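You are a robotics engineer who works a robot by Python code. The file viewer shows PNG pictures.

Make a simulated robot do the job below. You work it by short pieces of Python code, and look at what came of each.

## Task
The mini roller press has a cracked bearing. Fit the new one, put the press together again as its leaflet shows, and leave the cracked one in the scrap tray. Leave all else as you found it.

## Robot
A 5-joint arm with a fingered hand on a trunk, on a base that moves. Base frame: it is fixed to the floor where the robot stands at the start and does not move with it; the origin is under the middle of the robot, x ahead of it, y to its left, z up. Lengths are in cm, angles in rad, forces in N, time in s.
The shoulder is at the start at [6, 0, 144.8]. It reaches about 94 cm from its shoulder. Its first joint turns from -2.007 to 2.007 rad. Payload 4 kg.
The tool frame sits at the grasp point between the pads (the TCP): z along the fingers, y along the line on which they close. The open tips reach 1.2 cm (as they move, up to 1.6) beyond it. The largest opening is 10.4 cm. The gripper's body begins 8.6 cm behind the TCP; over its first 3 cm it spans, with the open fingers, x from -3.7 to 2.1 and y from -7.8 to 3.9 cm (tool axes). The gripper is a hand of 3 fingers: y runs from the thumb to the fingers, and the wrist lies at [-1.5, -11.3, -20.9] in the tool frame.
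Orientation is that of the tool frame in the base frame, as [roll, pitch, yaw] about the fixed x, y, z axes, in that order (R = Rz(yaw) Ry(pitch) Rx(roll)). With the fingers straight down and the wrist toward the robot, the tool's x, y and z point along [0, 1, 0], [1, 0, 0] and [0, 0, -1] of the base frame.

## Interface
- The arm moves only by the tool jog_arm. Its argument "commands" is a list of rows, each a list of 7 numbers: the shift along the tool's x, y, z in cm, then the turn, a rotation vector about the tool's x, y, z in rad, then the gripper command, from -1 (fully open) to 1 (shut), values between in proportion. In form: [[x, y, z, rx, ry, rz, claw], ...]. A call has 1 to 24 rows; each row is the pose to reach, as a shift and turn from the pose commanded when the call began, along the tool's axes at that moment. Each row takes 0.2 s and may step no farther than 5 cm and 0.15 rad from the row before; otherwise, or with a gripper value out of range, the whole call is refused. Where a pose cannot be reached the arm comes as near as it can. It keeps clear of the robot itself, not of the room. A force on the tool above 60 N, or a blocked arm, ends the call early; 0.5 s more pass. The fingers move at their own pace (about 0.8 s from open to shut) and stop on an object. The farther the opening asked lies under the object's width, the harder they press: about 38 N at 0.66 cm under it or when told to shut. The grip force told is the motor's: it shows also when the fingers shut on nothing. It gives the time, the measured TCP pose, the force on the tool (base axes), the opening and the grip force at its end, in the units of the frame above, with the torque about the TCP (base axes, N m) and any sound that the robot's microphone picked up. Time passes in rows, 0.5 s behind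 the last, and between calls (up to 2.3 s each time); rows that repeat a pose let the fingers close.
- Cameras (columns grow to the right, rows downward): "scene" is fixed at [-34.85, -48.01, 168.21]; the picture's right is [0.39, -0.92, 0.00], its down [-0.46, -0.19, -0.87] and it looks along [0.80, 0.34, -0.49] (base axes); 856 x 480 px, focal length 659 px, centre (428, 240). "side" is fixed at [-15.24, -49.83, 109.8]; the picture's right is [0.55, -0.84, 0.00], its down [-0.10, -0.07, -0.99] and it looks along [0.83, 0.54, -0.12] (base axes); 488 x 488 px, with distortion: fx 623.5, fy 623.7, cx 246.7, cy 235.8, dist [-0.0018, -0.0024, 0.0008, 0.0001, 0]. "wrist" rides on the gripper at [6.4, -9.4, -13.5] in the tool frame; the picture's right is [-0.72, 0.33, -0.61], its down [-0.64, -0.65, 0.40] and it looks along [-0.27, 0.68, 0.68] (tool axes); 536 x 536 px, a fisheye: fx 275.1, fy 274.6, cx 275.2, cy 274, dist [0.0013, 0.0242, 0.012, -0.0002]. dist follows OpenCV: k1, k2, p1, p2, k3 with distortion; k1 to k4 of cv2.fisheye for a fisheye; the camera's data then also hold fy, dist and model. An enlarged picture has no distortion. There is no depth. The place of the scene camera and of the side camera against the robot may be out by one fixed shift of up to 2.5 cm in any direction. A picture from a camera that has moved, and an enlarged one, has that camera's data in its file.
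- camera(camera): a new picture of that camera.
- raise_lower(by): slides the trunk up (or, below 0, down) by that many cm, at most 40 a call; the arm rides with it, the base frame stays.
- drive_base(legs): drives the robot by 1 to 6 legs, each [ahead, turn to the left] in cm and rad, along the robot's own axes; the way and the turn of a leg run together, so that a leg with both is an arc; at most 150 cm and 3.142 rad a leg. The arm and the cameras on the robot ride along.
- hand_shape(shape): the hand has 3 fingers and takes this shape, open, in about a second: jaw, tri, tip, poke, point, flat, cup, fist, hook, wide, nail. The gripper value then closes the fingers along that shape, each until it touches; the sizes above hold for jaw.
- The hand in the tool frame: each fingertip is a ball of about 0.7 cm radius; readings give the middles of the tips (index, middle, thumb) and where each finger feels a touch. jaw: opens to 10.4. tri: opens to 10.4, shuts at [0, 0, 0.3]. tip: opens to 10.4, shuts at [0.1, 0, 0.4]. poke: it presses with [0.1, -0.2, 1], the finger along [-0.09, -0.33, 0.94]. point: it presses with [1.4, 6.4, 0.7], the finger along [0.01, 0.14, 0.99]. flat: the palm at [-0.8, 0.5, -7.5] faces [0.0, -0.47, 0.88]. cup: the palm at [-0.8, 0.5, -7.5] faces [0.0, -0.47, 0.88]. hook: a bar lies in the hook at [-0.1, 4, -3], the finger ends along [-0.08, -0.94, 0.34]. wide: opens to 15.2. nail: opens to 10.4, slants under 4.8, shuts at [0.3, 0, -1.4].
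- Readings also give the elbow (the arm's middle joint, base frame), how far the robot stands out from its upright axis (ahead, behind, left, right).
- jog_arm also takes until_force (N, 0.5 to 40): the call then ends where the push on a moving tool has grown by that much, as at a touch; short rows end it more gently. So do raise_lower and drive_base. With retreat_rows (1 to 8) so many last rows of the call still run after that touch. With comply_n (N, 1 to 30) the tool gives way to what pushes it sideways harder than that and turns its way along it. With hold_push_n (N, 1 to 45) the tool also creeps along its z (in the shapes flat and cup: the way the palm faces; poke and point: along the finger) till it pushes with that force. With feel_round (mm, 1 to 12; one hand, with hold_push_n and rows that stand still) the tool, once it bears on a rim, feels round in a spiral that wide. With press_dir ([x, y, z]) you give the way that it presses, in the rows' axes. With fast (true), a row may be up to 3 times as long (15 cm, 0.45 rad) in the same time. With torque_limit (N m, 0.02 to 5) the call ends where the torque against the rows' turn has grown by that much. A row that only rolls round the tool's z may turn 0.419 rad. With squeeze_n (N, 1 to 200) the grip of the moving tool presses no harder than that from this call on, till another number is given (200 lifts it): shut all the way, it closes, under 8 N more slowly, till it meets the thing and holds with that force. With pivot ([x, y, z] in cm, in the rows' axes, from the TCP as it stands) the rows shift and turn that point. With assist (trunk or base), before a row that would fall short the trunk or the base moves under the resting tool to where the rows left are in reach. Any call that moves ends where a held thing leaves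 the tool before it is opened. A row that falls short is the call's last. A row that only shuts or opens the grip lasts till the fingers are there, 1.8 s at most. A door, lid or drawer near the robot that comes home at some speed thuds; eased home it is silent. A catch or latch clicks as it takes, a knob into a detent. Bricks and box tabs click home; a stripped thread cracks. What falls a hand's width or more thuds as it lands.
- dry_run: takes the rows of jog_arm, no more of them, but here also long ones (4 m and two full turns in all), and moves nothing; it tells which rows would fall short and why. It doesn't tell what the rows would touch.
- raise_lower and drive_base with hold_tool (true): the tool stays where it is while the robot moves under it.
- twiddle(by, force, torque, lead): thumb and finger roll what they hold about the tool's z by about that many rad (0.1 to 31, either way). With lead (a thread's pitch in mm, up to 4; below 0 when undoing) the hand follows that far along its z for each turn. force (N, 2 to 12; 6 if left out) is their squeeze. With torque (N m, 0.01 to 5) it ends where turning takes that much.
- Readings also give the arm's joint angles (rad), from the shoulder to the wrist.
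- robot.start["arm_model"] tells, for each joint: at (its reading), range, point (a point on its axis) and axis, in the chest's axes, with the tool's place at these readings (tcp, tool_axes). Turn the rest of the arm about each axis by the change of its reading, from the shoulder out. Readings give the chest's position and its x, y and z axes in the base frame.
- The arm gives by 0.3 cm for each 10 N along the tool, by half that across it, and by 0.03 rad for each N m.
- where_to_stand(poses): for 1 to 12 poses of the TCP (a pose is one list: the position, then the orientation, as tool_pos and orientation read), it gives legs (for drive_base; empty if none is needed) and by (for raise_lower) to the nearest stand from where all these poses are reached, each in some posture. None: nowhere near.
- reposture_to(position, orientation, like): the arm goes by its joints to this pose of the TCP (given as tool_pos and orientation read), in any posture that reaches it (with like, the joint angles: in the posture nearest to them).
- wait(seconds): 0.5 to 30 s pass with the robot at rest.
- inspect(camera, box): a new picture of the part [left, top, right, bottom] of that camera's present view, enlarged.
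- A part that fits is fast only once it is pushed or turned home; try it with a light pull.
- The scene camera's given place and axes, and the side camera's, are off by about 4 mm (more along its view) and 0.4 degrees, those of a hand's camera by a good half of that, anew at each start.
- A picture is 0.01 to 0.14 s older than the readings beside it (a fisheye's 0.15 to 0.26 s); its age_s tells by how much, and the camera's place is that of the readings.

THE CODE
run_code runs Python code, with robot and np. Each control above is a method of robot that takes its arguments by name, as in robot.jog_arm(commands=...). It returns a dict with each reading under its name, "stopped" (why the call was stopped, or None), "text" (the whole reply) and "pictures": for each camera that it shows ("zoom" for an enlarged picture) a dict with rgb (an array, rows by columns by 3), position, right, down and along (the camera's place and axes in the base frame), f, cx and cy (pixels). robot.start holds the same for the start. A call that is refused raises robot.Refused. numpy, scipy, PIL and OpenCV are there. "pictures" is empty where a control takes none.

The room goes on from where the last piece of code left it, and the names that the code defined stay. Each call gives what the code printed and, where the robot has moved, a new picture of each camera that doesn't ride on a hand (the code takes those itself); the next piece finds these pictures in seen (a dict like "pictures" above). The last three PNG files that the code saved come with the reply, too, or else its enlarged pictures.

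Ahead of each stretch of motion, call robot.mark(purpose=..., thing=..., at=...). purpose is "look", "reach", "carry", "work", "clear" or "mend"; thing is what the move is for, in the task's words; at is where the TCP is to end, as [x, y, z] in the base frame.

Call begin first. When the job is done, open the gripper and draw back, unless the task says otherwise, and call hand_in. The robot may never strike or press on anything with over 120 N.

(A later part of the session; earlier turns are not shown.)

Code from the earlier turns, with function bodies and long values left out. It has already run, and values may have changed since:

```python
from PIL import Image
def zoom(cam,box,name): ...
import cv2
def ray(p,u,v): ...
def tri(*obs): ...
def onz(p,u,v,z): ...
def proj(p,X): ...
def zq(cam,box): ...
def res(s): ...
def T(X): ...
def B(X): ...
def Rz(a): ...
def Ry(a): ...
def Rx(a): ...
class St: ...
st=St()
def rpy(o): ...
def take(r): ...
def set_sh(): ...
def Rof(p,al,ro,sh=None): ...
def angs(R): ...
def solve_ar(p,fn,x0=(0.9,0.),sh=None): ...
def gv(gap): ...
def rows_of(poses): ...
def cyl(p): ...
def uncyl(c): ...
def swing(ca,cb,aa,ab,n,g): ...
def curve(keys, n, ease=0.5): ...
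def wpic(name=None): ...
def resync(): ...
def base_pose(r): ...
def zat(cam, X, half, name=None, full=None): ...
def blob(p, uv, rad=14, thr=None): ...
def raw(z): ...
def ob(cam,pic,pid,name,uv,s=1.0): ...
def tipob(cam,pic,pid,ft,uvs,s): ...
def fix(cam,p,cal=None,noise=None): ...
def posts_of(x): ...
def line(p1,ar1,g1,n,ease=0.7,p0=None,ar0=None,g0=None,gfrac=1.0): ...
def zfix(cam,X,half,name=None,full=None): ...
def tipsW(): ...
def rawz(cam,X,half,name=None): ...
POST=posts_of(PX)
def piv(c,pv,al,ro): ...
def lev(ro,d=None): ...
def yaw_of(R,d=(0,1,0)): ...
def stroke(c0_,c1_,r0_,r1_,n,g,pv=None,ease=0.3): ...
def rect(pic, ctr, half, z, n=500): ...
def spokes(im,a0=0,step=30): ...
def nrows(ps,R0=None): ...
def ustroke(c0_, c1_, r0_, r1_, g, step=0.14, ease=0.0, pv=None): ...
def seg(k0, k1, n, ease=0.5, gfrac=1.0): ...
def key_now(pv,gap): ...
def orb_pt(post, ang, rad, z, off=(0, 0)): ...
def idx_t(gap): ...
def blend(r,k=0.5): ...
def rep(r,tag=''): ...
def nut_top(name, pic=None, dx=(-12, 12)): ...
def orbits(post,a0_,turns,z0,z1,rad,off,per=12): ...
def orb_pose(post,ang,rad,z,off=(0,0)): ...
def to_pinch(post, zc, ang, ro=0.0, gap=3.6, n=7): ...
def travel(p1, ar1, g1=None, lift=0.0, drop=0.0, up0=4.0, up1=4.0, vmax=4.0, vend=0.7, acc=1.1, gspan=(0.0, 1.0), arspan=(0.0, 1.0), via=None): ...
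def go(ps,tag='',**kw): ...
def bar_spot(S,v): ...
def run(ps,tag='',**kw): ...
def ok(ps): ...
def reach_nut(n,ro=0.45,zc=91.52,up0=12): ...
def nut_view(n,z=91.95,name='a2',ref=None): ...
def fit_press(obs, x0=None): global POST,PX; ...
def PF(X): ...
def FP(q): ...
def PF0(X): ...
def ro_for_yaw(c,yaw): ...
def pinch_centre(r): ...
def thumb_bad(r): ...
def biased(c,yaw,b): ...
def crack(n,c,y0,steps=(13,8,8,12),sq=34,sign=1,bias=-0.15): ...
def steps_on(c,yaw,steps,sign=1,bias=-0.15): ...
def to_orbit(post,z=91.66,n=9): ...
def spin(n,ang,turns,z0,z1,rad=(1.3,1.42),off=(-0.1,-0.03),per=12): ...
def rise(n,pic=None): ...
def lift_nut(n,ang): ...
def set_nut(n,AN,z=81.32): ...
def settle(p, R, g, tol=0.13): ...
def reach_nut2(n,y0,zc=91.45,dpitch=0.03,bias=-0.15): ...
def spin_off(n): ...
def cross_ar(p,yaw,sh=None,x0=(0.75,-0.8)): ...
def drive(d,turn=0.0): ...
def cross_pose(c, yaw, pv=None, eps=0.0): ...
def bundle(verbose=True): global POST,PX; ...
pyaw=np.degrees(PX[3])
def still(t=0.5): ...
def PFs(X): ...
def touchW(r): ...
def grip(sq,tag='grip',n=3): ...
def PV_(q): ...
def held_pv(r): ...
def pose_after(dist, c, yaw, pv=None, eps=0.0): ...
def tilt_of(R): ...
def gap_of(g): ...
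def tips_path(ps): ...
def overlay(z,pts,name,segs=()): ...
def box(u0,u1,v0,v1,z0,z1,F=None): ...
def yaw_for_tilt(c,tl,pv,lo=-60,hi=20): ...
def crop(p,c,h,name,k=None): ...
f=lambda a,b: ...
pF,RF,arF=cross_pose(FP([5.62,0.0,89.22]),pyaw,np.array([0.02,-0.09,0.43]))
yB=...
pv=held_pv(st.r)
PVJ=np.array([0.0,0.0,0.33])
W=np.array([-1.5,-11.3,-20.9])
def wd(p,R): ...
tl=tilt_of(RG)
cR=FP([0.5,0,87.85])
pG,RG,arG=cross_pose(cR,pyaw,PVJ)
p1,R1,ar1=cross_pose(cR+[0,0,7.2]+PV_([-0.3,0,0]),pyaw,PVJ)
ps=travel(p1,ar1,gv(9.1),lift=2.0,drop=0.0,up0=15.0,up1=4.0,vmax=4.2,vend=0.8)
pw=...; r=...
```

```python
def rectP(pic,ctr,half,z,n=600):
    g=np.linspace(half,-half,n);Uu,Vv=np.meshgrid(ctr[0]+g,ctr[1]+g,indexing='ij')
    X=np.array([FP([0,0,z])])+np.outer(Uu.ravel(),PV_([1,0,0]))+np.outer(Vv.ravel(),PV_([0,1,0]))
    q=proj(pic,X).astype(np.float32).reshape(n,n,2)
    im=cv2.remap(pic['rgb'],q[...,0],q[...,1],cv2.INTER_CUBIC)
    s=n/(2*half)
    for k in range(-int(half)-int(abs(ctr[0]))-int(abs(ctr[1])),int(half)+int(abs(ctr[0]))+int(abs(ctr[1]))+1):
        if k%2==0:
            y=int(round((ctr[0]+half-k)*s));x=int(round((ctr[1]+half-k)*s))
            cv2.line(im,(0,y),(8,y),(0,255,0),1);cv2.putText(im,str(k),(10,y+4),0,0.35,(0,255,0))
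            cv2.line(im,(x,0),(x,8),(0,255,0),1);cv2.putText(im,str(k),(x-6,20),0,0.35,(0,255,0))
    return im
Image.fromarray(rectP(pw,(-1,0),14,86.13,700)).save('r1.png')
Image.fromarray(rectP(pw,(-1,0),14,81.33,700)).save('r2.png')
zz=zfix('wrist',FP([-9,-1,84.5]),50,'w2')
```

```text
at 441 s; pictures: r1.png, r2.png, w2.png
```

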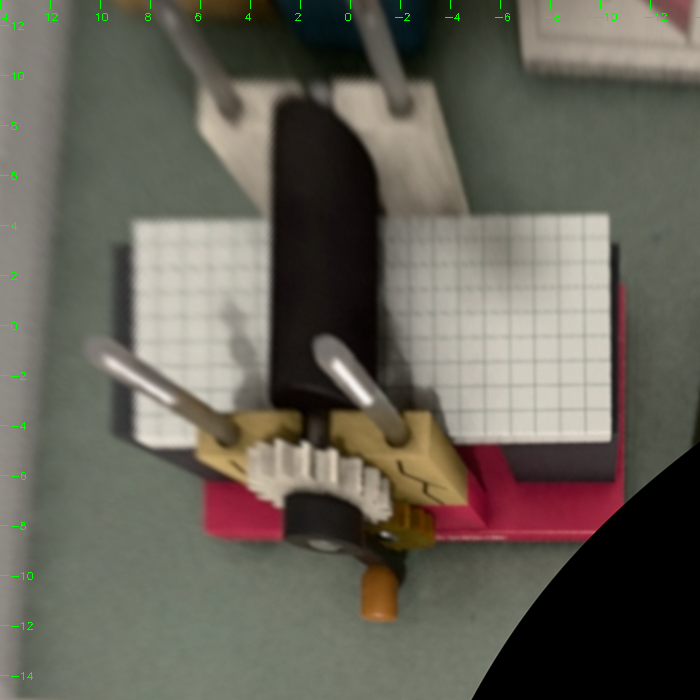

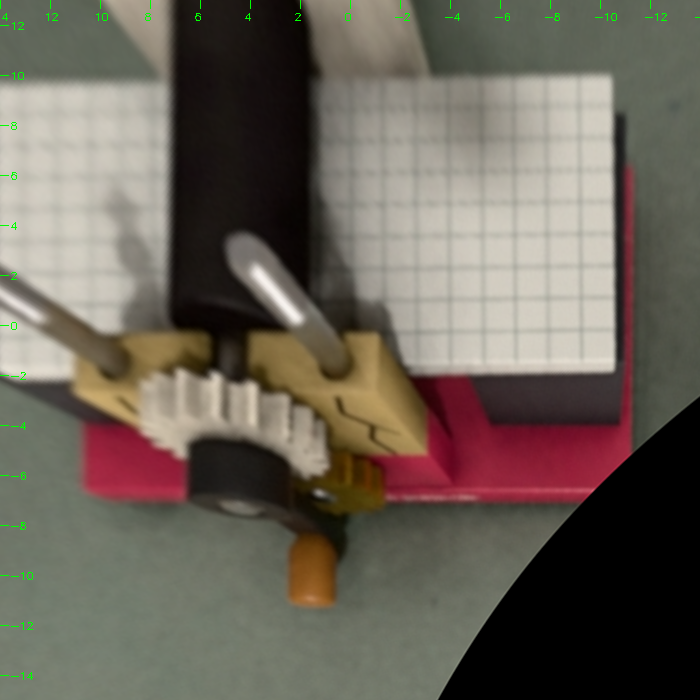

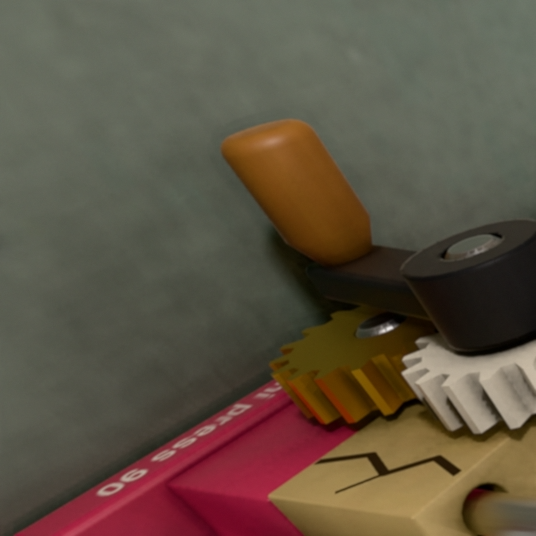

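```python
ZZ_handle=zz
pG,RG,arG=cross_pose(FP([0.55,0.03,87.9]),pyaw,np.array([0,-0.05,0.33]))
pm=pG+[0,0,3.2]+PV_([0.25,0,0])
ps=line(pm,arG,gv(5.6),4,ease=0.5)
ps+=line(pG,arG,gv(5.0),5,ease=0.5,p0=pm,ar0=arG,g0=gv(5.6))
r=run(ps,'down',until_force=3)
print(PFs(tipsW()),touchW(r),r['fingertips'])
r=still()
pw2=fix('wrist',wpic('w'))
zz2=zfix('wrist',FP([-10,0.5,83]),45,'w2')
z=zfix('wrist',FP([-3,-1,90]),100,'w3')
```

```text
down t 446.7 | T [65.96 49.37 88.36] err [-0.12  0.17  0.2 ] [ 3. -3. -0.] | F [0.9 0.9 1. ] M [-0.03  0.08  0.04] gap 4.93 ff 0.0 touch [None, None, [1.8, -3.2, -6.51]]
[[0.0, 3.51, 87.62], [1.32, 3.43, 88.7], [0.36, -2.91, 88.12]] [None, None, [-5.3, -2.95, 92.23]] [[0.65, 3.25, 0.43], [-1.05, 3.18, 0.43], [0.05, -3.17, 0.26]]
at 447 s; pictures: scene, side, w.png, w2.png, w3.png
```

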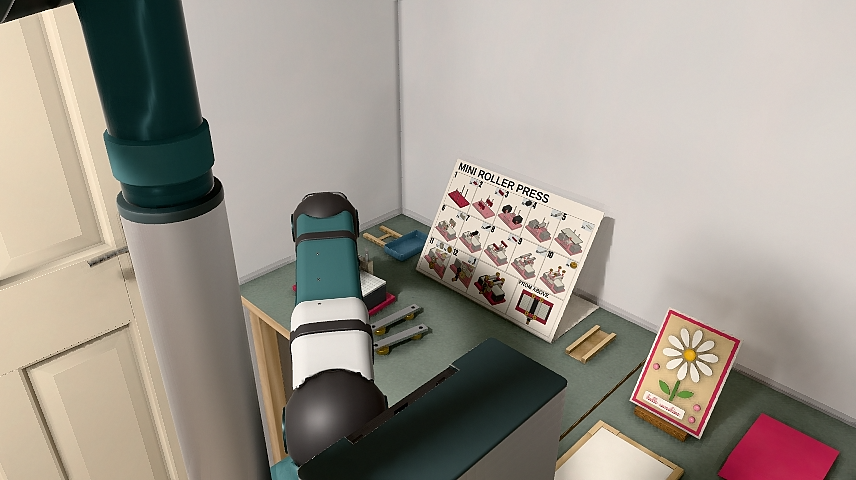

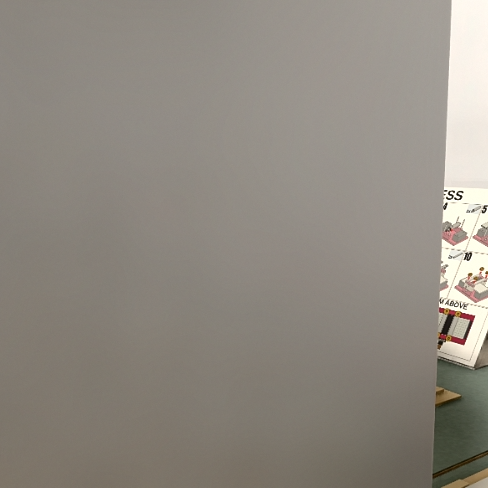

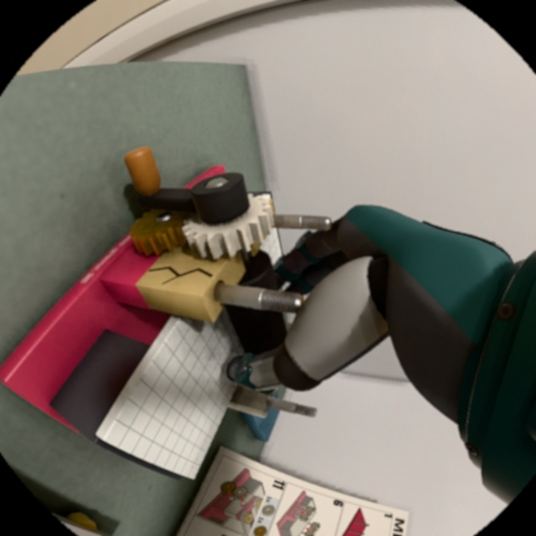

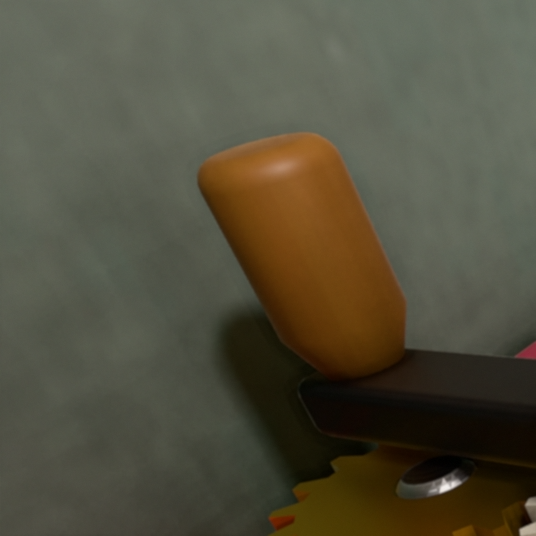

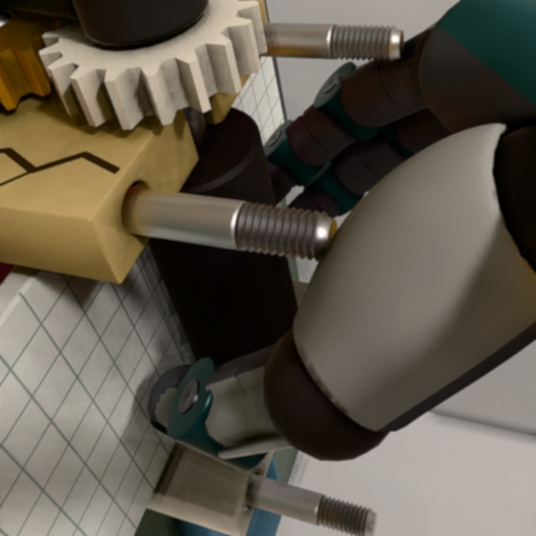

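```python
X,e=tri((ZZ_handle,264,136),(zz2,266,156));print('handle end',PF(X).round(2),e)
pG,RG,arG=cross_pose(FP([1.12,-0.02,87.92]),pyaw,np.array([0,0.02,0.33]))
pm=st.p+PV_([0.45,-0.05,0])
ps=[(pm,RG,gv(4.9))]+[(pm+(pG-pm)*t,RG,gv(4.7)) for t in (0.6,1.0)]
r=run(ps,'shift',until_force=3)
print(PFs(tipsW()),touchW(r))
```

```text
handle end [-11.36   0.33  83.44] [0.035, 0.035]
shift t 448.3 | T [66.61 49.06 88.24] err [-0.04 -0.06  0.07] [ 1. -3. -1.] | F [ 0.4  1.2 -0.2] M [-0.01  0.03  0.01] gap 4.57 ff 0.0 touch None
[[0.73, 2.88, 87.58], [1.87, 2.89, 88.6], [1.04, -3.13, 87.98]] []
at 448 s; pictures: scene, side
```

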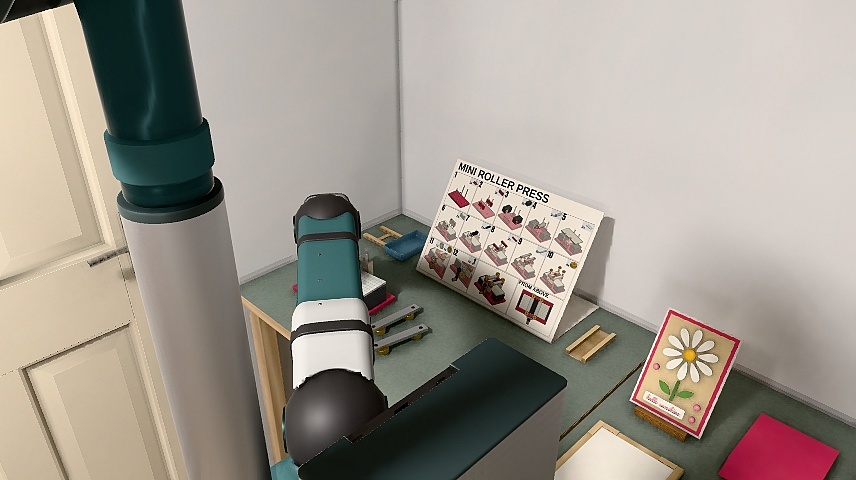

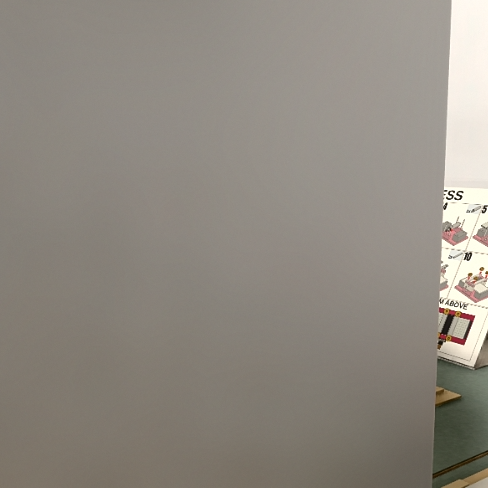

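```python
r=grip(14)
print(PFs(tipsW()),touchW(r),r['fingertips'])
r=grip(30)
print(PFs(tipsW()),touchW(r),r['fingertips'])
r=still();print(T(r['mean force']),T(r['wrist_torque']))
zR0=zfix('wrist',FP([-6,0,88]),70,'w3')
```

```text
grip t 450.0 | T [66.62 49.06 88.22] err [-0.01 -0.03  0.01] [ 1. -2. -0.] | F [-0.   0.5 -0.1] M [0.   0.02 0.01] gap 2.63 ff 13.9 touch [[0.55, 1.45, 0.3], [-0.95, 1.46, 0.51], [-0.06, -1.56, 0.11]]
[[0.67, 1.8, 87.52], [2.02, 1.99, 88.64], [1.08, -2.13, 87.99]] [[0.64, 1.36, 87.64], [1.93, 1.37, 88.44], [0.99, -1.65, 88.17]] [[0.61, 1.89, 0.41], [-1.15, 2.08, 0.42], [-0.01, -2.04, 0.31]]
grip t 450.9 | T [66.58 49.1  88.21] err [-0.04  0.03 -0.  ] [ 2. -3.  2.] | F [ 0.1  0.4 -0.2] M [-0.01  0.04 -0.01] gap 2.2 ff 29.9 touch [[0.58, 1.5, 0.34], [-1.05, 1.47, 0.47], [-0.01, -1.56, 0.22]]
[[0.63, 1.84, 87.51], [1.89, 1.87, 88.66], [1.06, -2.0, 87.97]] [[0.61, 1.45, 87.58], [1.94, 1.42, 88.53], [0.99, -1.61, 88.04]] [[0.61, 1.89, 0.41], [-1.1, 1.92, 0.34], [-0.02, -1.95, 0.32]]
[0.2  3.21 2.38] [ 0.11 -0.06 -0.16]
at 452 s; pictures: scene, side, w3.png
```

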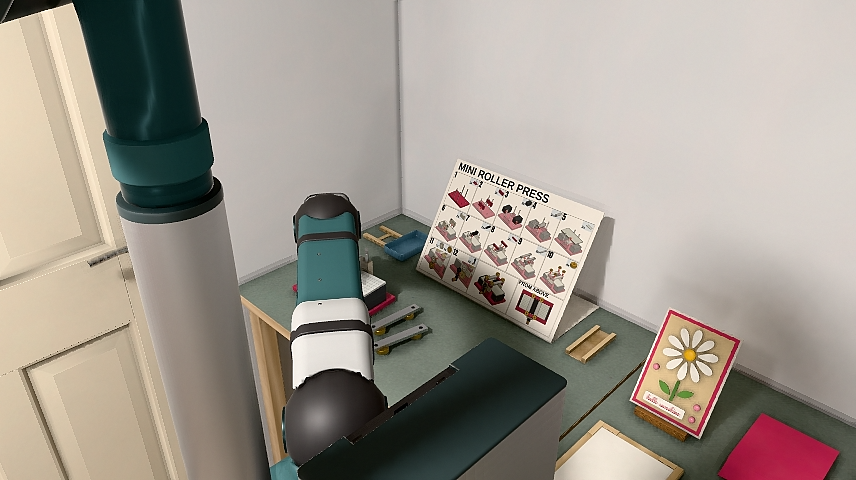

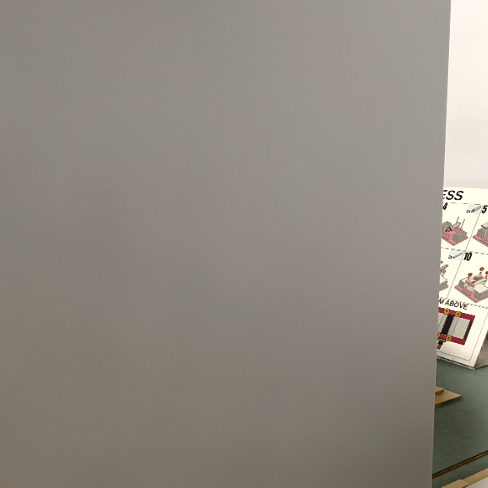

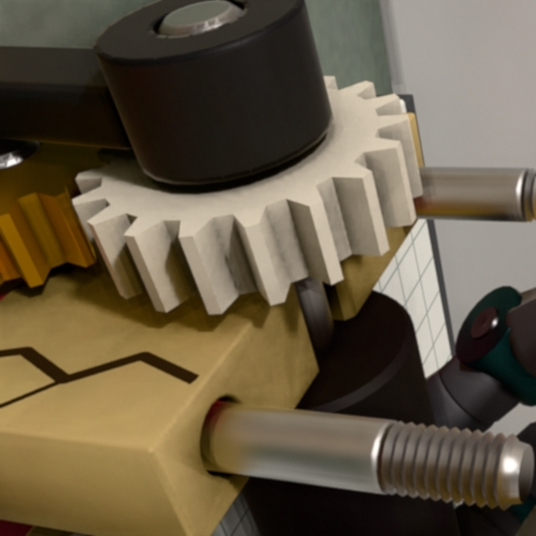

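```python
ROL_GRIP=(st.mp.copy(),st.mR.copy(),np.array(st.r['fingertips']),st.sh.copy(),angs(st.R)[1:])
robot.mark(purpose='carry',thing='top roller',at=[float(x) for x in FP([2.0,-8.1,88.0])])
p0=st.p.copy();R0=st.R.copy()
ps=[(p0+[0,0,h],R0,1.0) for h in (0.15,0.35,0.6,0.9,1.2,1.5,1.8,2.1)]
r=run(ps,'lift',until_force=12)
print(PFs(tipsW()),touchW(r),r['fingertips'])
r=still();print(T(r['mean force']),T(r['wrist_torque']))
zR1=zfix('wrist',FP([-6,0,89]),80,'w3')
pw=fix('wrist',wpic('w'))
```

```text
lift t 453.6 | T [66.65 49.08 90.16] err [ 0.04 -0.01 -0.15] [-0. -3. -0.] | F [-0.8  0.  -4.2] M [ 0.01 -0.02 -0.02] gap 2.19 ff 30.2 touch [[0.14, 1.45, 0.27], [-1.04, 1.4, 0.31], [0.18, -1.55, 0.2]]
[[1.0, 1.85, 89.76], [1.94, 1.66, 90.68], [0.87, -2.16, 89.71]] [[0.96, 1.38, 89.87], [1.89, 1.33, 90.6], [0.89, -1.62, 89.89]] [[0.18, 1.92, 0.38], [-1.13, 1.73, 0.28], [0.31, -2.09, 0.32]]
[-0.98 -0.01 -3.9 ] [ 0.01 -0.04  0.  ]
at 454 s; pictures: scene, side, w3.png, w.png
```

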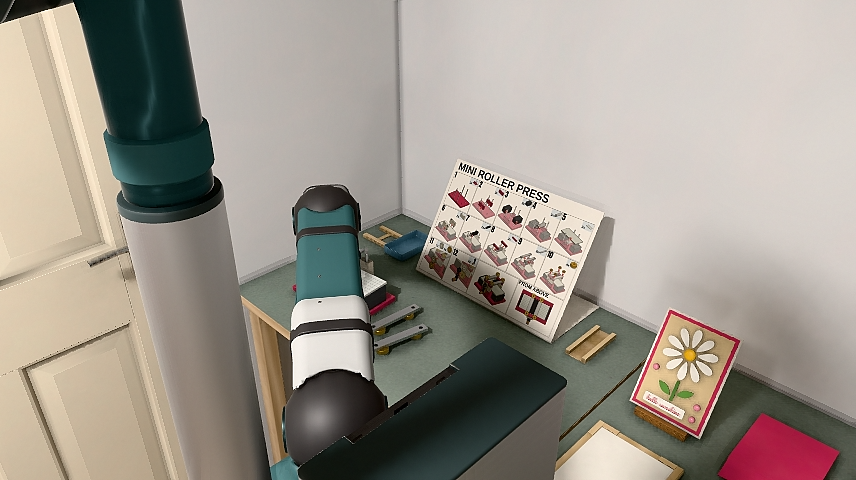

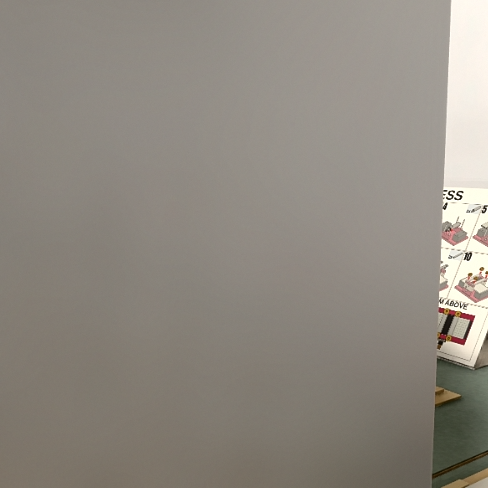

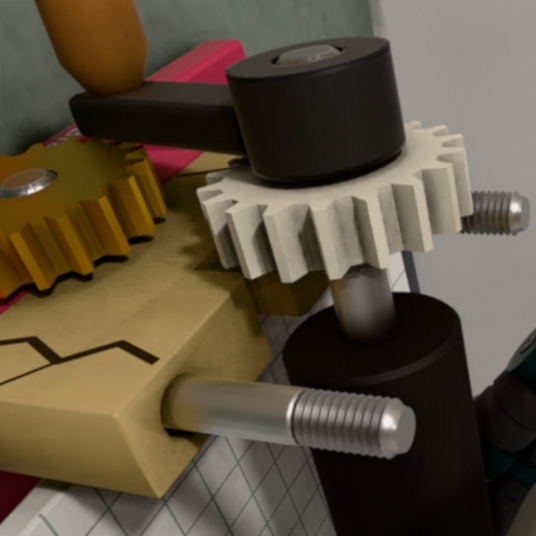

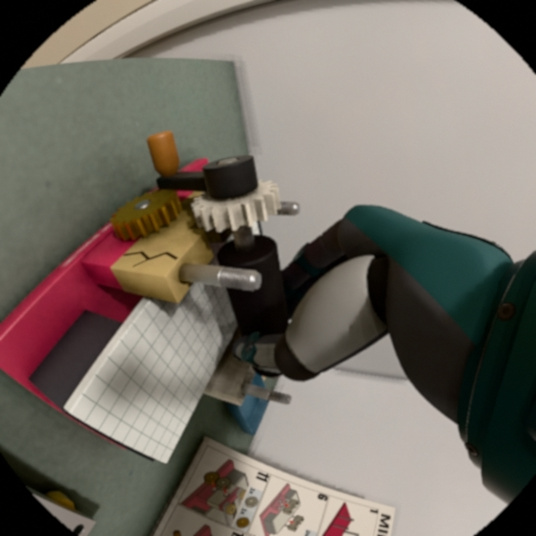

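```python
def circ(c,R,n=24): 
    P=[FP([c[0],c[1]+R*np.cos(a),c[2]+R*np.sin(a)]) for a in np.linspace(0,2*np.pi,n+1)];return list(zip(P[:-1],P[1:]))
def onplane(p,u,v,X0,n):
    o,d=ray(p,u,v);return o+d*((np.array(X0)-o)@n)/(d@n)
nU=PV_([1,0,0])
a=onplane(zR0,200,15,FP([-9.33,0,88]),nU);print('before shaft end',PF(a).round(2))
b=onplane(zR1,309,53,FP([-9.33,0,88]),nU);print('after shaft end (if u same)',PF(b).round(2))
for u in (-9.6,-9.33,-9.1): print(u,PF(onplane(zR0,200,15,FP([u,0,88]),nU)).round(2),PF(onplane(zR1,309,53,FP([u,0,88]),nU)).round(2))
dz=1.95
overlay(zR0,list(POST.values()),'o0',circ([-4.6,0,87.93],1.58)+circ([-9.3,0,87.93],1.2)+circ([-6.7,0,87.93],2.3)+circ([-7.7,0,87.93],2.3))
overlay(zR1,list(POST.values()),'o1',circ([-4.6,0,87.93+dz],1.58)+circ([-9.3,0,87.93+dz],1.2)+circ([-6.7,0,87.93+dz],2.3)+circ([-7.7,0,87.93+dz],2.3))
zR2=zfix('wrist',FP([4,0,89]),60,'w3')
overlay(zR2,list(POST.values()),'o2',circ([4.6,0,87.93+dz],1.58)+box(4.82,6.5,-4.03,4.03,84.72,88.52))
```

```text
before shaft end [-9.33  0.3  87.53]
after shaft end (if u same) [-9.33  0.74 89.81]
-9.6 [-9.6  -0.54 88.11] [-9.6  -0.12 90.35]
-9.33 [-9.33  0.3  87.53] [-9.33  0.74 89.81]
-9.1 [-9.1   1.02 87.03] [-9.1   1.48 89.36]
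at 454 s; pictures: o1.png, w3.png, o2.png
```

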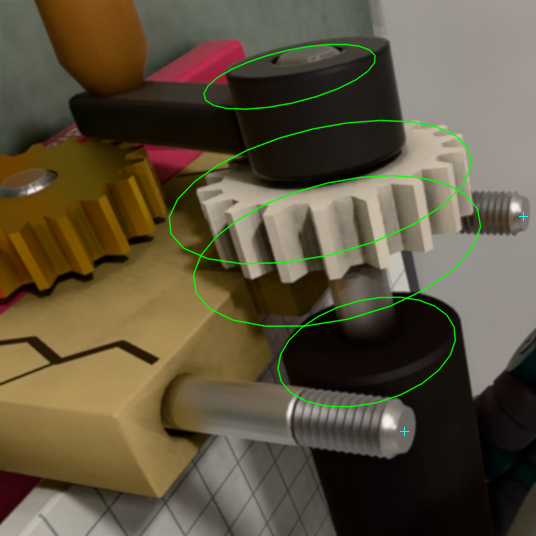

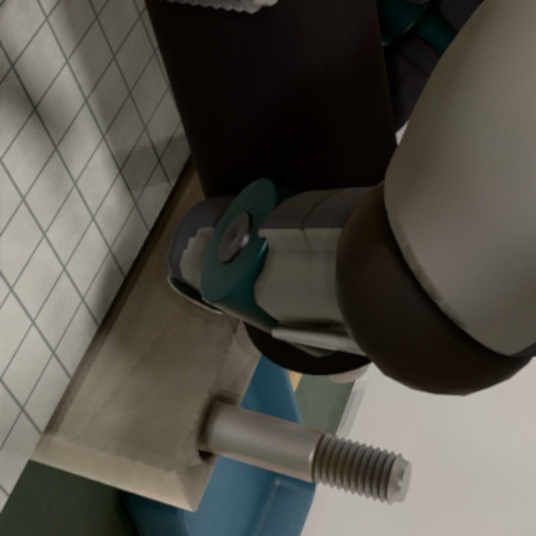

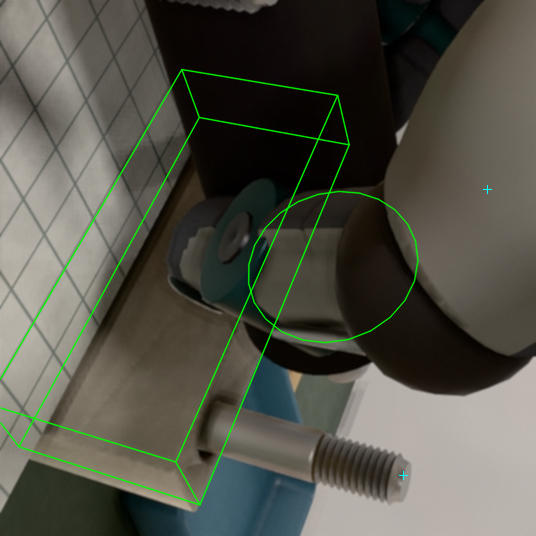

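```python
p0=st.p.copy();R0=st.R.copy()
ps=[(p0+[0,0,h]+PV_([-0.1,0.0,0])*min(1,h),R0,1.0) for h in (0.4,0.9,1.5,2.2,2.9,3.6)]
r=run(ps,'lift',until_force=6)
print(PFs(tipsW()),touchW(r))
if not r['stopped'] and r['finger_gap']>1.5:
    cS=FP([1.75,-8.15,87.72+1.3])
    p1,R1,ar1=cross_pose(cS,1.0,np.array([0,-0.08,0.33]))
    ps=travel(p1,ar1,1.0,lift=0.6,drop=3.2,up0=1.2,up1=4.0,vmax=1.6,vend=0.5,acc=0.4)
    print([PF(x[0]).round(1).tolist() for x in ps])
    if ok(ps):
        r=go(ps,'carry')
        r=still();print(PFs(tipsW()),touchW(r),T(r['mean force']),T(r['wrist_torque']))
        pw=fix('wrist',wpic('w'))
        z=zfix('wrist',FP([-4,-7,88]),110,'w2')
```

```text
lift t 456.0 | T [66.56 49.08 93.74] err [ 0.05  0.   -0.17] [-2. -1. -2.] | F [-0.   0.3 -3.3] M [-0.01 -0.05 -0.03] gap 2.11 ff 29.9 touch [[0.54, 1.56, 0.4], [-1.04, 1.39, 0.43], [0.06, -1.58, 0.22]]
[[0.71, 1.63, 93.12], [1.98, 1.7, 94.33], [0.88, -2.18, 93.39]] [[0.66, 1.49, 93.09], [1.88, 1.32, 94.08], [0.9, -1.65, 93.53]]
[[0.8, -0.1, 94.4], [0.8, -0.5, 95.0], [0.9, -1.6, 95.3], [1.0, -3.0, 95.5], [1.2, -4.6, 95.4], [1.3, -6.1, 95.0], [1.5, -7.4, 94.2], [1.5, -8.0, 92.9], [1.5, -8.1, 91.9], [1.5, -8.1, 91.2], [1.5, -8.1, 90.7], [1.5, -8.1, 90.2], [1.5, -8.1, 89.7], [1.5, -8.1, 89.3]]
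carry t 459.2 | T [67.85 41.18 89.08] err [ 0.08  0.03 -0.18] [-4.  3. -5.] | F [-0.2 -0.1 -3.6] M [-0.02 -0.03  0.  ] gap 2.11 ff 30.0 touch [[0.37, 1.47, 0.32], [-1.14, 1.56, 0.36], [-0.16, -1.67, 0.27]]
[[1.6, -6.34, 88.49], [2.73, -6.12, 89.65], [1.78, -10.03, 89.06]] [[1.6, -6.54, 88.6], [2.77, -6.59, 89.63], [1.79, -9.57, 89.16]] [ 0.04  0.1  -3.17] [ 0.01 -0.04  0.01]
at 460 s; pictures: scene, side, w.png, w2.png
```

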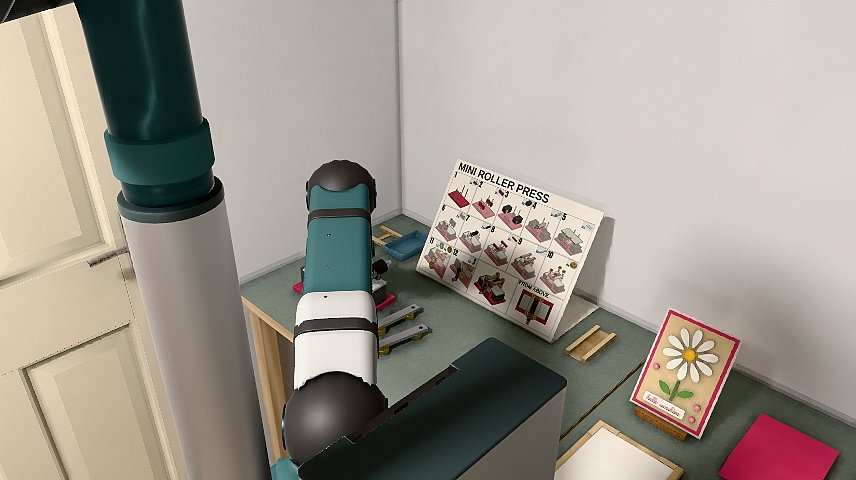

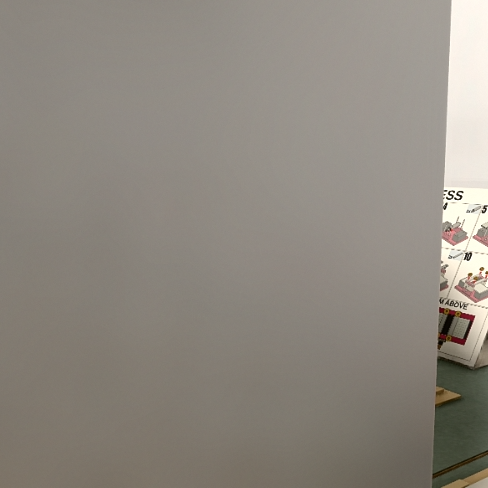

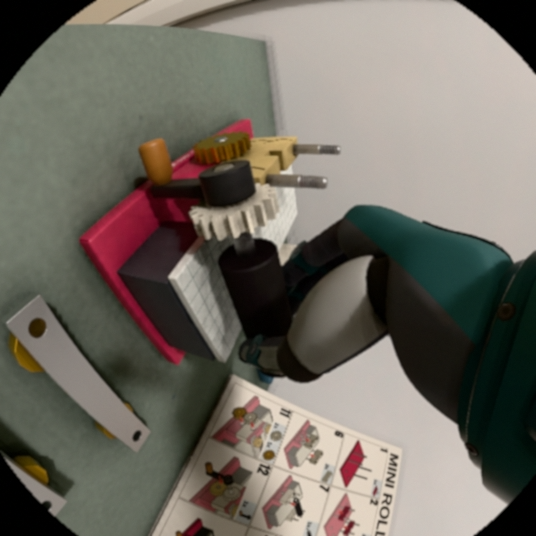

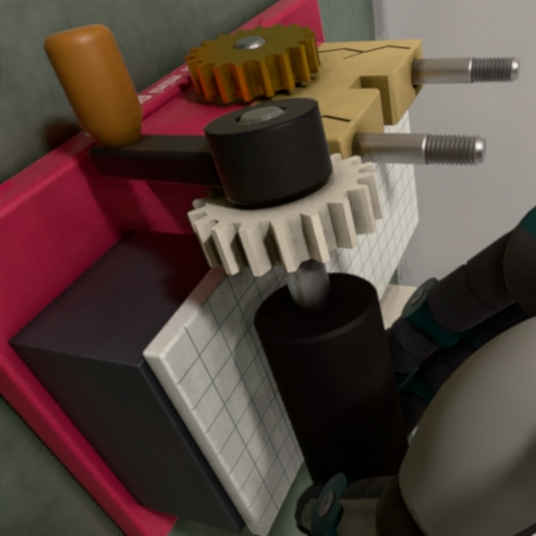

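```python
p0=st.p.copy();R0=st.R.copy()
ps=[(p0+[0,0,-h],R0,1.0) for h in (0.35,0.65,0.9,1.05,1.2,1.32,1.44,1.56,1.68)]
r=run(ps,'set',until_force=3.6)
print(PFs(tipsW()),touchW(r))
r=still();print(T(r['mean force']),T(r['wrist_torque']))
z=zfix('wrist',FP([-2,-8,87.5]),110,'w2')
```

```text
set t 461.9 | T [67.83 41.27 87.51] err [ 0.05  0.12 -0.06] [-4.  7. -5.] | F [ 0.1 -0.1 -1.8] M [-0.    0.06 -0.01] gap 2.2 ff 29.6 touch [[-0.02, 1.43, 0.17], [-1.04, 1.5, 0.26], [-0.32, -1.7, 0.24]]
[[2.01, -6.16, 87.23], [2.75, -6.11, 88.11], [1.93, -10.08, 87.41]] [[1.79, -6.52, 87.39], [2.61, -6.48, 88.01], [1.9, -9.66, 87.56]]
[-0.36  0.15 -1.1 ] [ 0.01  0.01 -0.03]
at 462 s; pictures: scene, side, w2.png
```

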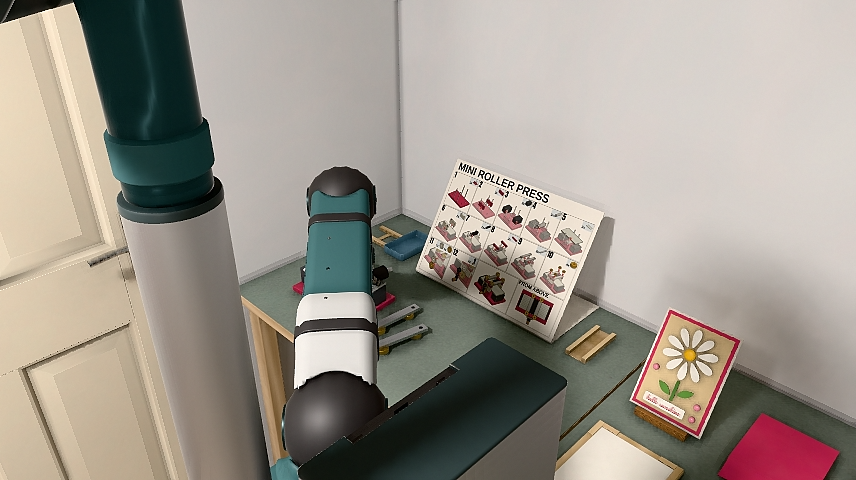

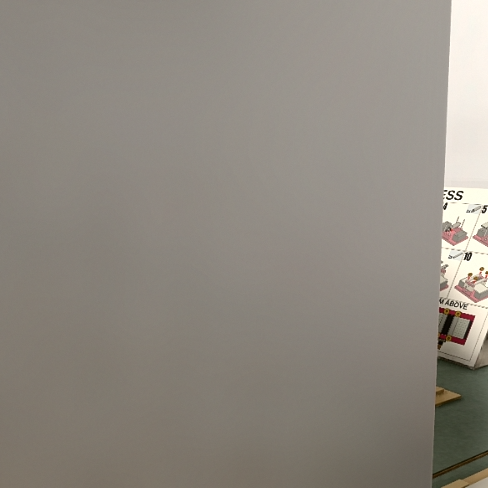

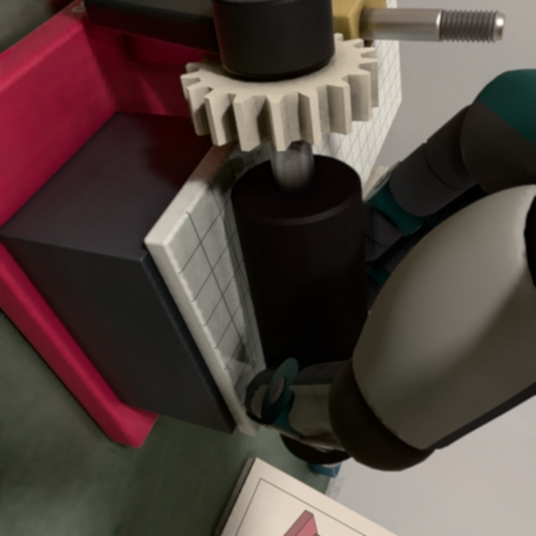

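```python
ROL_SET=(st.mp.copy(),st.mR.copy(),np.array(st.r['fingertips']),st.sh.copy(),angs(st.R)[1:])
robot.mark(purpose='clear',thing='top roller',at=[float(x) for x in st.p+[0,0,6]])
p0=st.p.copy();R0=st.R.copy()
r=run([(p0+[0,0,-0.06],R0,gv(2.6)),(p0+[0,0,-0.06],R0,gv(3.2)),(p0,R0,gv(3.7)),(p0+[0,0,0.1],R0,gv(4.1))],'open')
print(PFs(tipsW()),touchW(r))
r=still(1.0);print(T(r['mean force']),T(r['wrist_torque']),touchW(r))
za=zfix('wrist',FP([-2,-8,87.5]),110,'w2')
pw=fix('wrist',wpic('w'))
```

```text
open t 464.2 | T [67.83 41.17 87.95] err [ 0.01 -0.06  0.32] [ 6. -0. -3.] | F [ 2.3 -1.   5.6] M [ 0.2  -0.03 -0.06] gap 4.14 ff 0.1 touch [[0.94, 2.9, 1.24], None, None]
[[1.63, -5.33, 87.37], [2.79, -5.25, 88.39], [1.62, -10.97, 87.84]] [[1.88, -5.15, 86.41], None, None]
[ 1.8  -1.11  6.79] [ 0.19 -0.01 -0.05] [[1.76, -5.17, 86.35], None, None]
at 465 s; pictures: scene, side, w2.png, w.png
```

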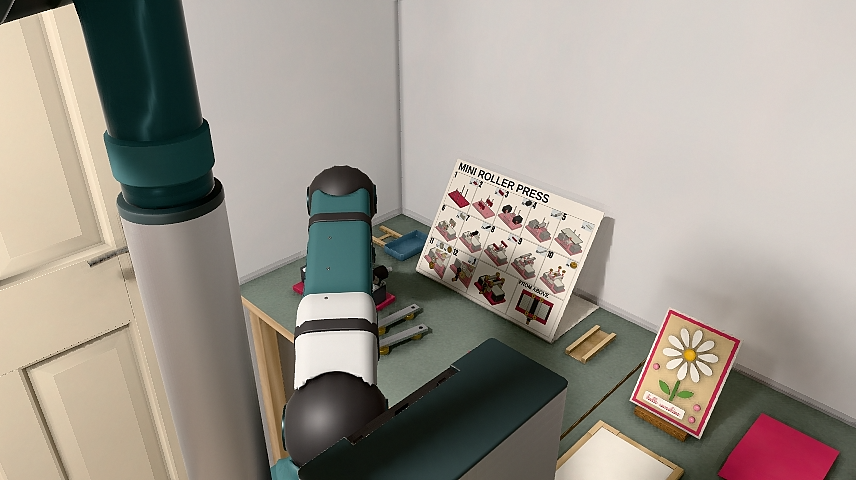

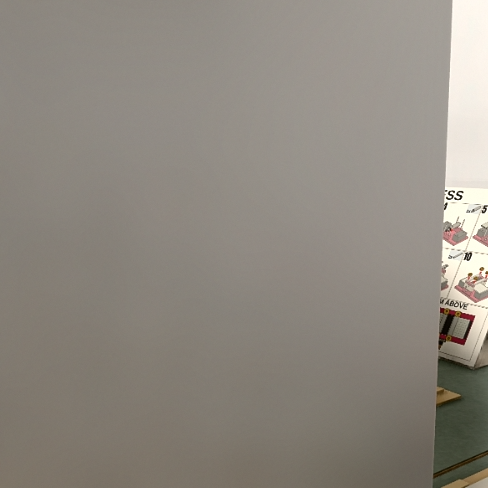

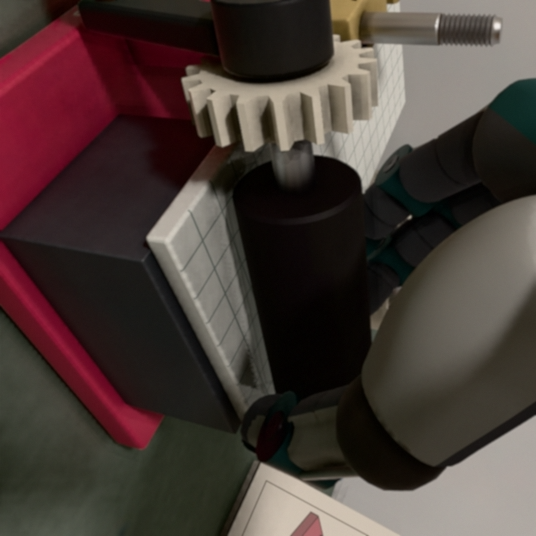

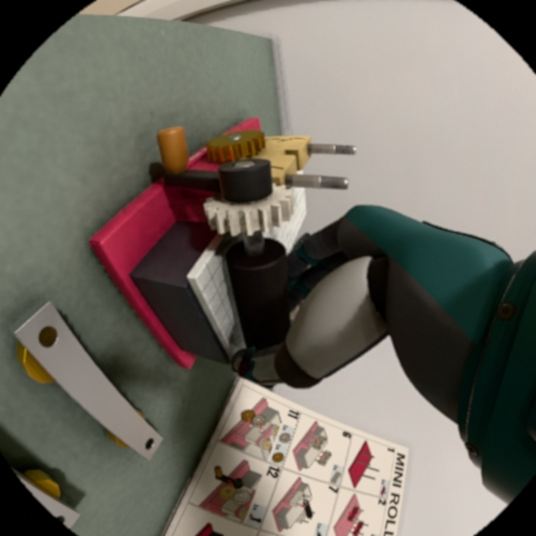

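```python
resync();st.p=st.p-[0,0,0.15]
p0=st.p.copy();R0=st.R.copy()
dA=40.7-T(st.sh)[1];print(dA)
cB=FP([-5.66,1.5,87.55])
pP,RP,arP=pose_after(dA,cB+[0,0,9.0],pyaw-90,np.array([0.03,0,0.35]))
print(T(pP),arP,tilt_of(RP),yaw_of(RP))
ps=[(p0+[0,0,0.5],R0,gv(4.1)),(p0+[0,0,1.2],R0,gv(4.5)),(p0+[0,0,2.2],R0,gv(4.8)),(p0+[0,0,3.6],R0,gv(4.8))]
sv=(st.p.copy(),st.g);st.p=ps[-1][0].copy();st.g=ps[-1][2]
ps2=travel(pP,arP,gv(4.8),lift=1.0,drop=0.0,up0=9.0,up1=1.0,vmax=4.5,vend=1.4,arspan=(0.12,1.0))
st.p,st.g=sv
print(len(ps2),[T(x[0]).round(0).tolist() for x in ps2])
if ok(ps+ps2):
    r=run(ps,'up')
    r=still();z=zfix('wrist',FP([-2,-8,87.5]),110,'w2');print(touchW(r))
```

```text
54.8992132018877
[59.76 -4.71 96.9 ] [0.92 0.14] -4.733997497970743 3.5386014189483674
17 [[68.0, 41.0, 93.0], [68.0, 40.0, 95.0], [67.0, 36.0, 96.0], [66.0, 32.0, 97.0], [66.0, 28.0, 98.0], [65.0, 25.0, 98.0], [64.0, 22.0, 98.0], [64.0, 19.0, 98.0], [63.0, 17.0, 98.0], [63.0, 14.0, 98.0], [63.0, 12.0, 98.0], [62.0, 9.0, 98.0], [62.0, 6.0, 98.0], [61.0, 3.0, 98.0], [61.0, 0.0, 98.0], [60.0, -3.0, 97.0], [60.0, -5.0, 97.0]]
up t 466.5 | T [67.74 41.13 91.22] err [-0.07 -0.04 -0.09] [-11.   3.   2.] | F [-0.8  0.2  0.7] M [-0.01  0.02  0.  ] gap 4.8 ff 0.1 touch None
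[]
at 467 s; pictures: scene, side, w2.png
```

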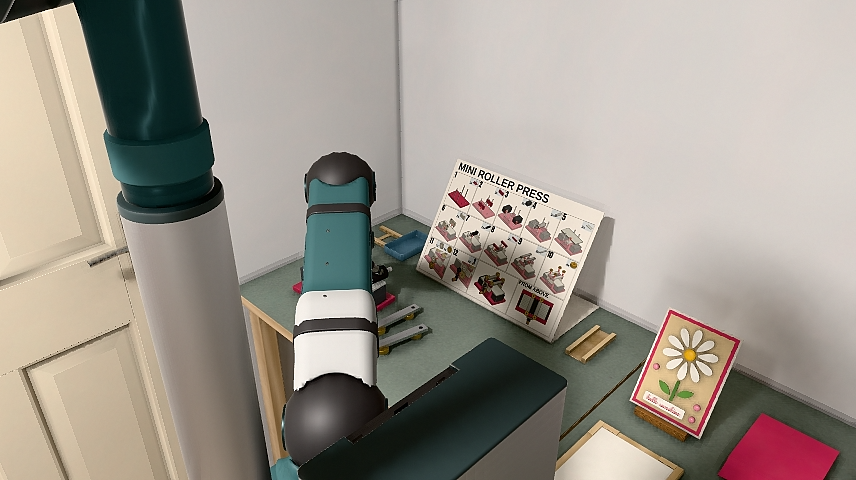

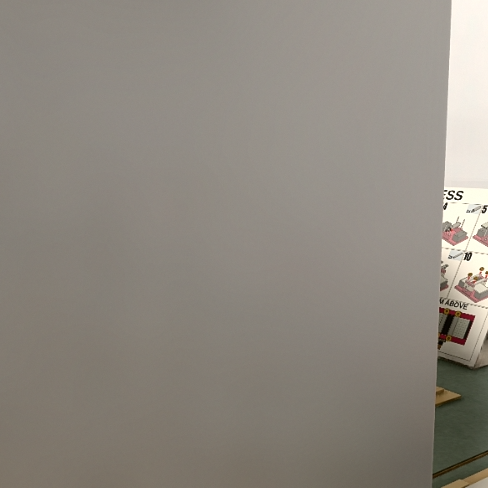

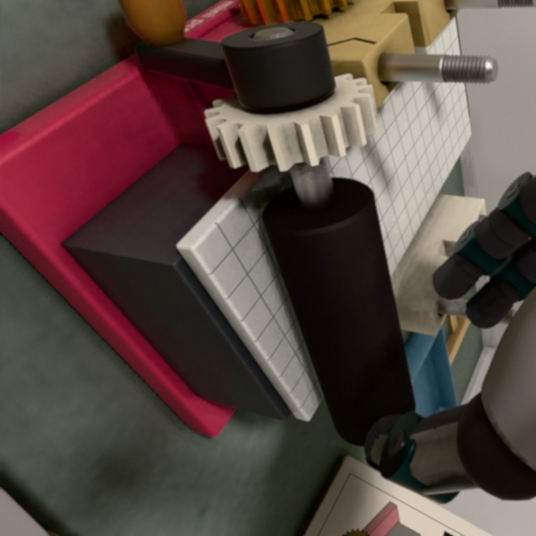

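```python
ZROL=z
robot.mark(purpose='reach',thing='cracked bearing',at=[float(x) for x in cB+[0,0,0.35]])
ps2=travel(pP,arP,gv(8.0),lift=1.0,drop=0.0,up0=9.0,up1=1.0,vmax=4.5,vend=1.2,arspan=(0.12,1.0),gspan=(0.3,1.0))
r=go(ps2,'swing')
r=robot.hand_shape(shape='tip');take(r);st.g=-1.0
r=still()
PNEW0=fix('wrist',wpic('w'))
ZNEW0=zfix('wrist',B([61.2,-0.5,83]),70,'w2')
```

```text
swing t 471.1 | T [60.66 -4.74 96.93] err [ 0.9  -0.02  0.03] [-12.   6.   8.] | F [ 0.2 -0.2  0.3] M [-0.01 -0.    0.01] gap 7.72 ff 0.1 touch None
at 473 s; pictures: scene, side, w.png, w2.png
```

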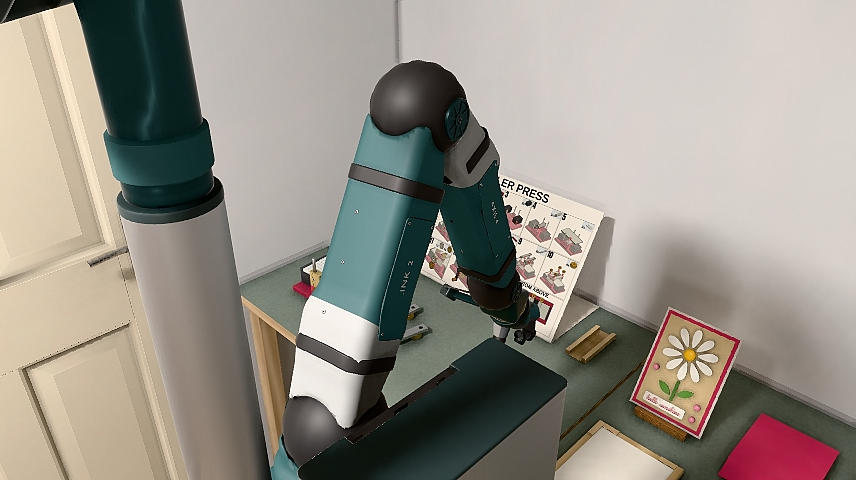

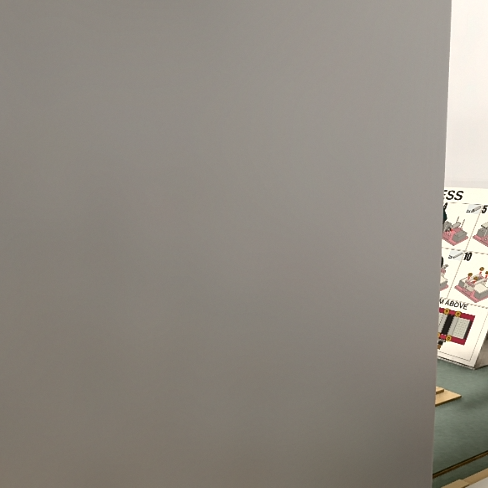

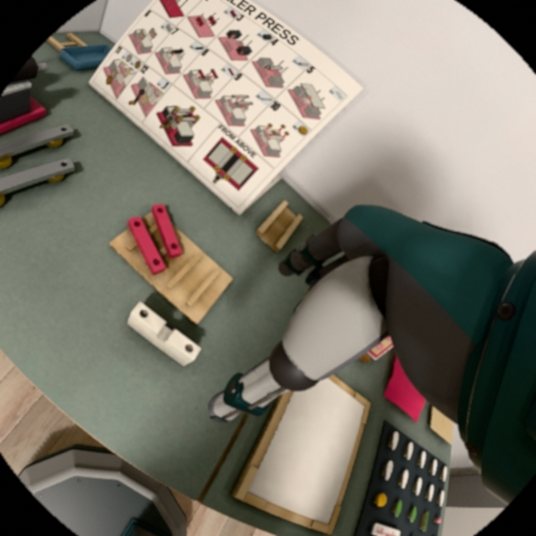

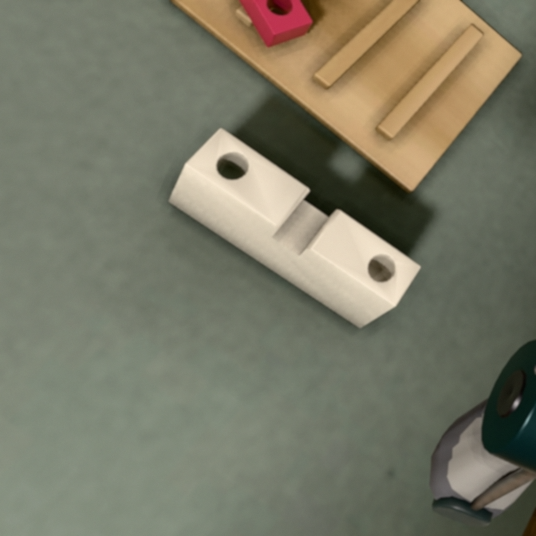

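```python
for uv in [(232,165),(382,268),(221,128),(421,267),(395,307),(186,163)]: print(T(onz(ZNEW0,*uv,83.55)).round(2))
print(T(st.mp))
r=drive(dA)
print(PFs(tipsW()))
r=still()
pw=fix('wrist',wpic('w'))
zw=zfix('wrist',FP([-2,0,89]),90,'w2')
overlay(zw,list(POST.values()),'o',box(-6.5,-4.82,-4.03,4.03,84.72,88.52)+box(4.82,6.5,-4.03,4.03,84.72,88.52))
```

```text
[60.95  2.81 83.55]
[61.26 -3.12 83.55]
[61.69  3.91 83.55]
[62.1  -4.19 83.55]
[60.49 -4.26 83.55]
[60.14  3.84 83.55]
[60.69 -4.76 96.94]
drive t 478.3 | T [60.95 50.33 96.79] err [0. 0. 0.] [0. 0. 0.] | F [ 0.1 -0.5 -0.7] M [-0.04  0.    0.02] gap 9.52 ff 0.0 touch None
base [16.92 34.94 89.48] shoulder [ 16.85  41.2  117.9 ]
[[0.88, 1.75, 96.44], [-5.07, 0.36, 101.43], [-10.63, 1.54, 96.55]]
at 480 s; pictures: scene, side, w.png, w2.png, o.png
```

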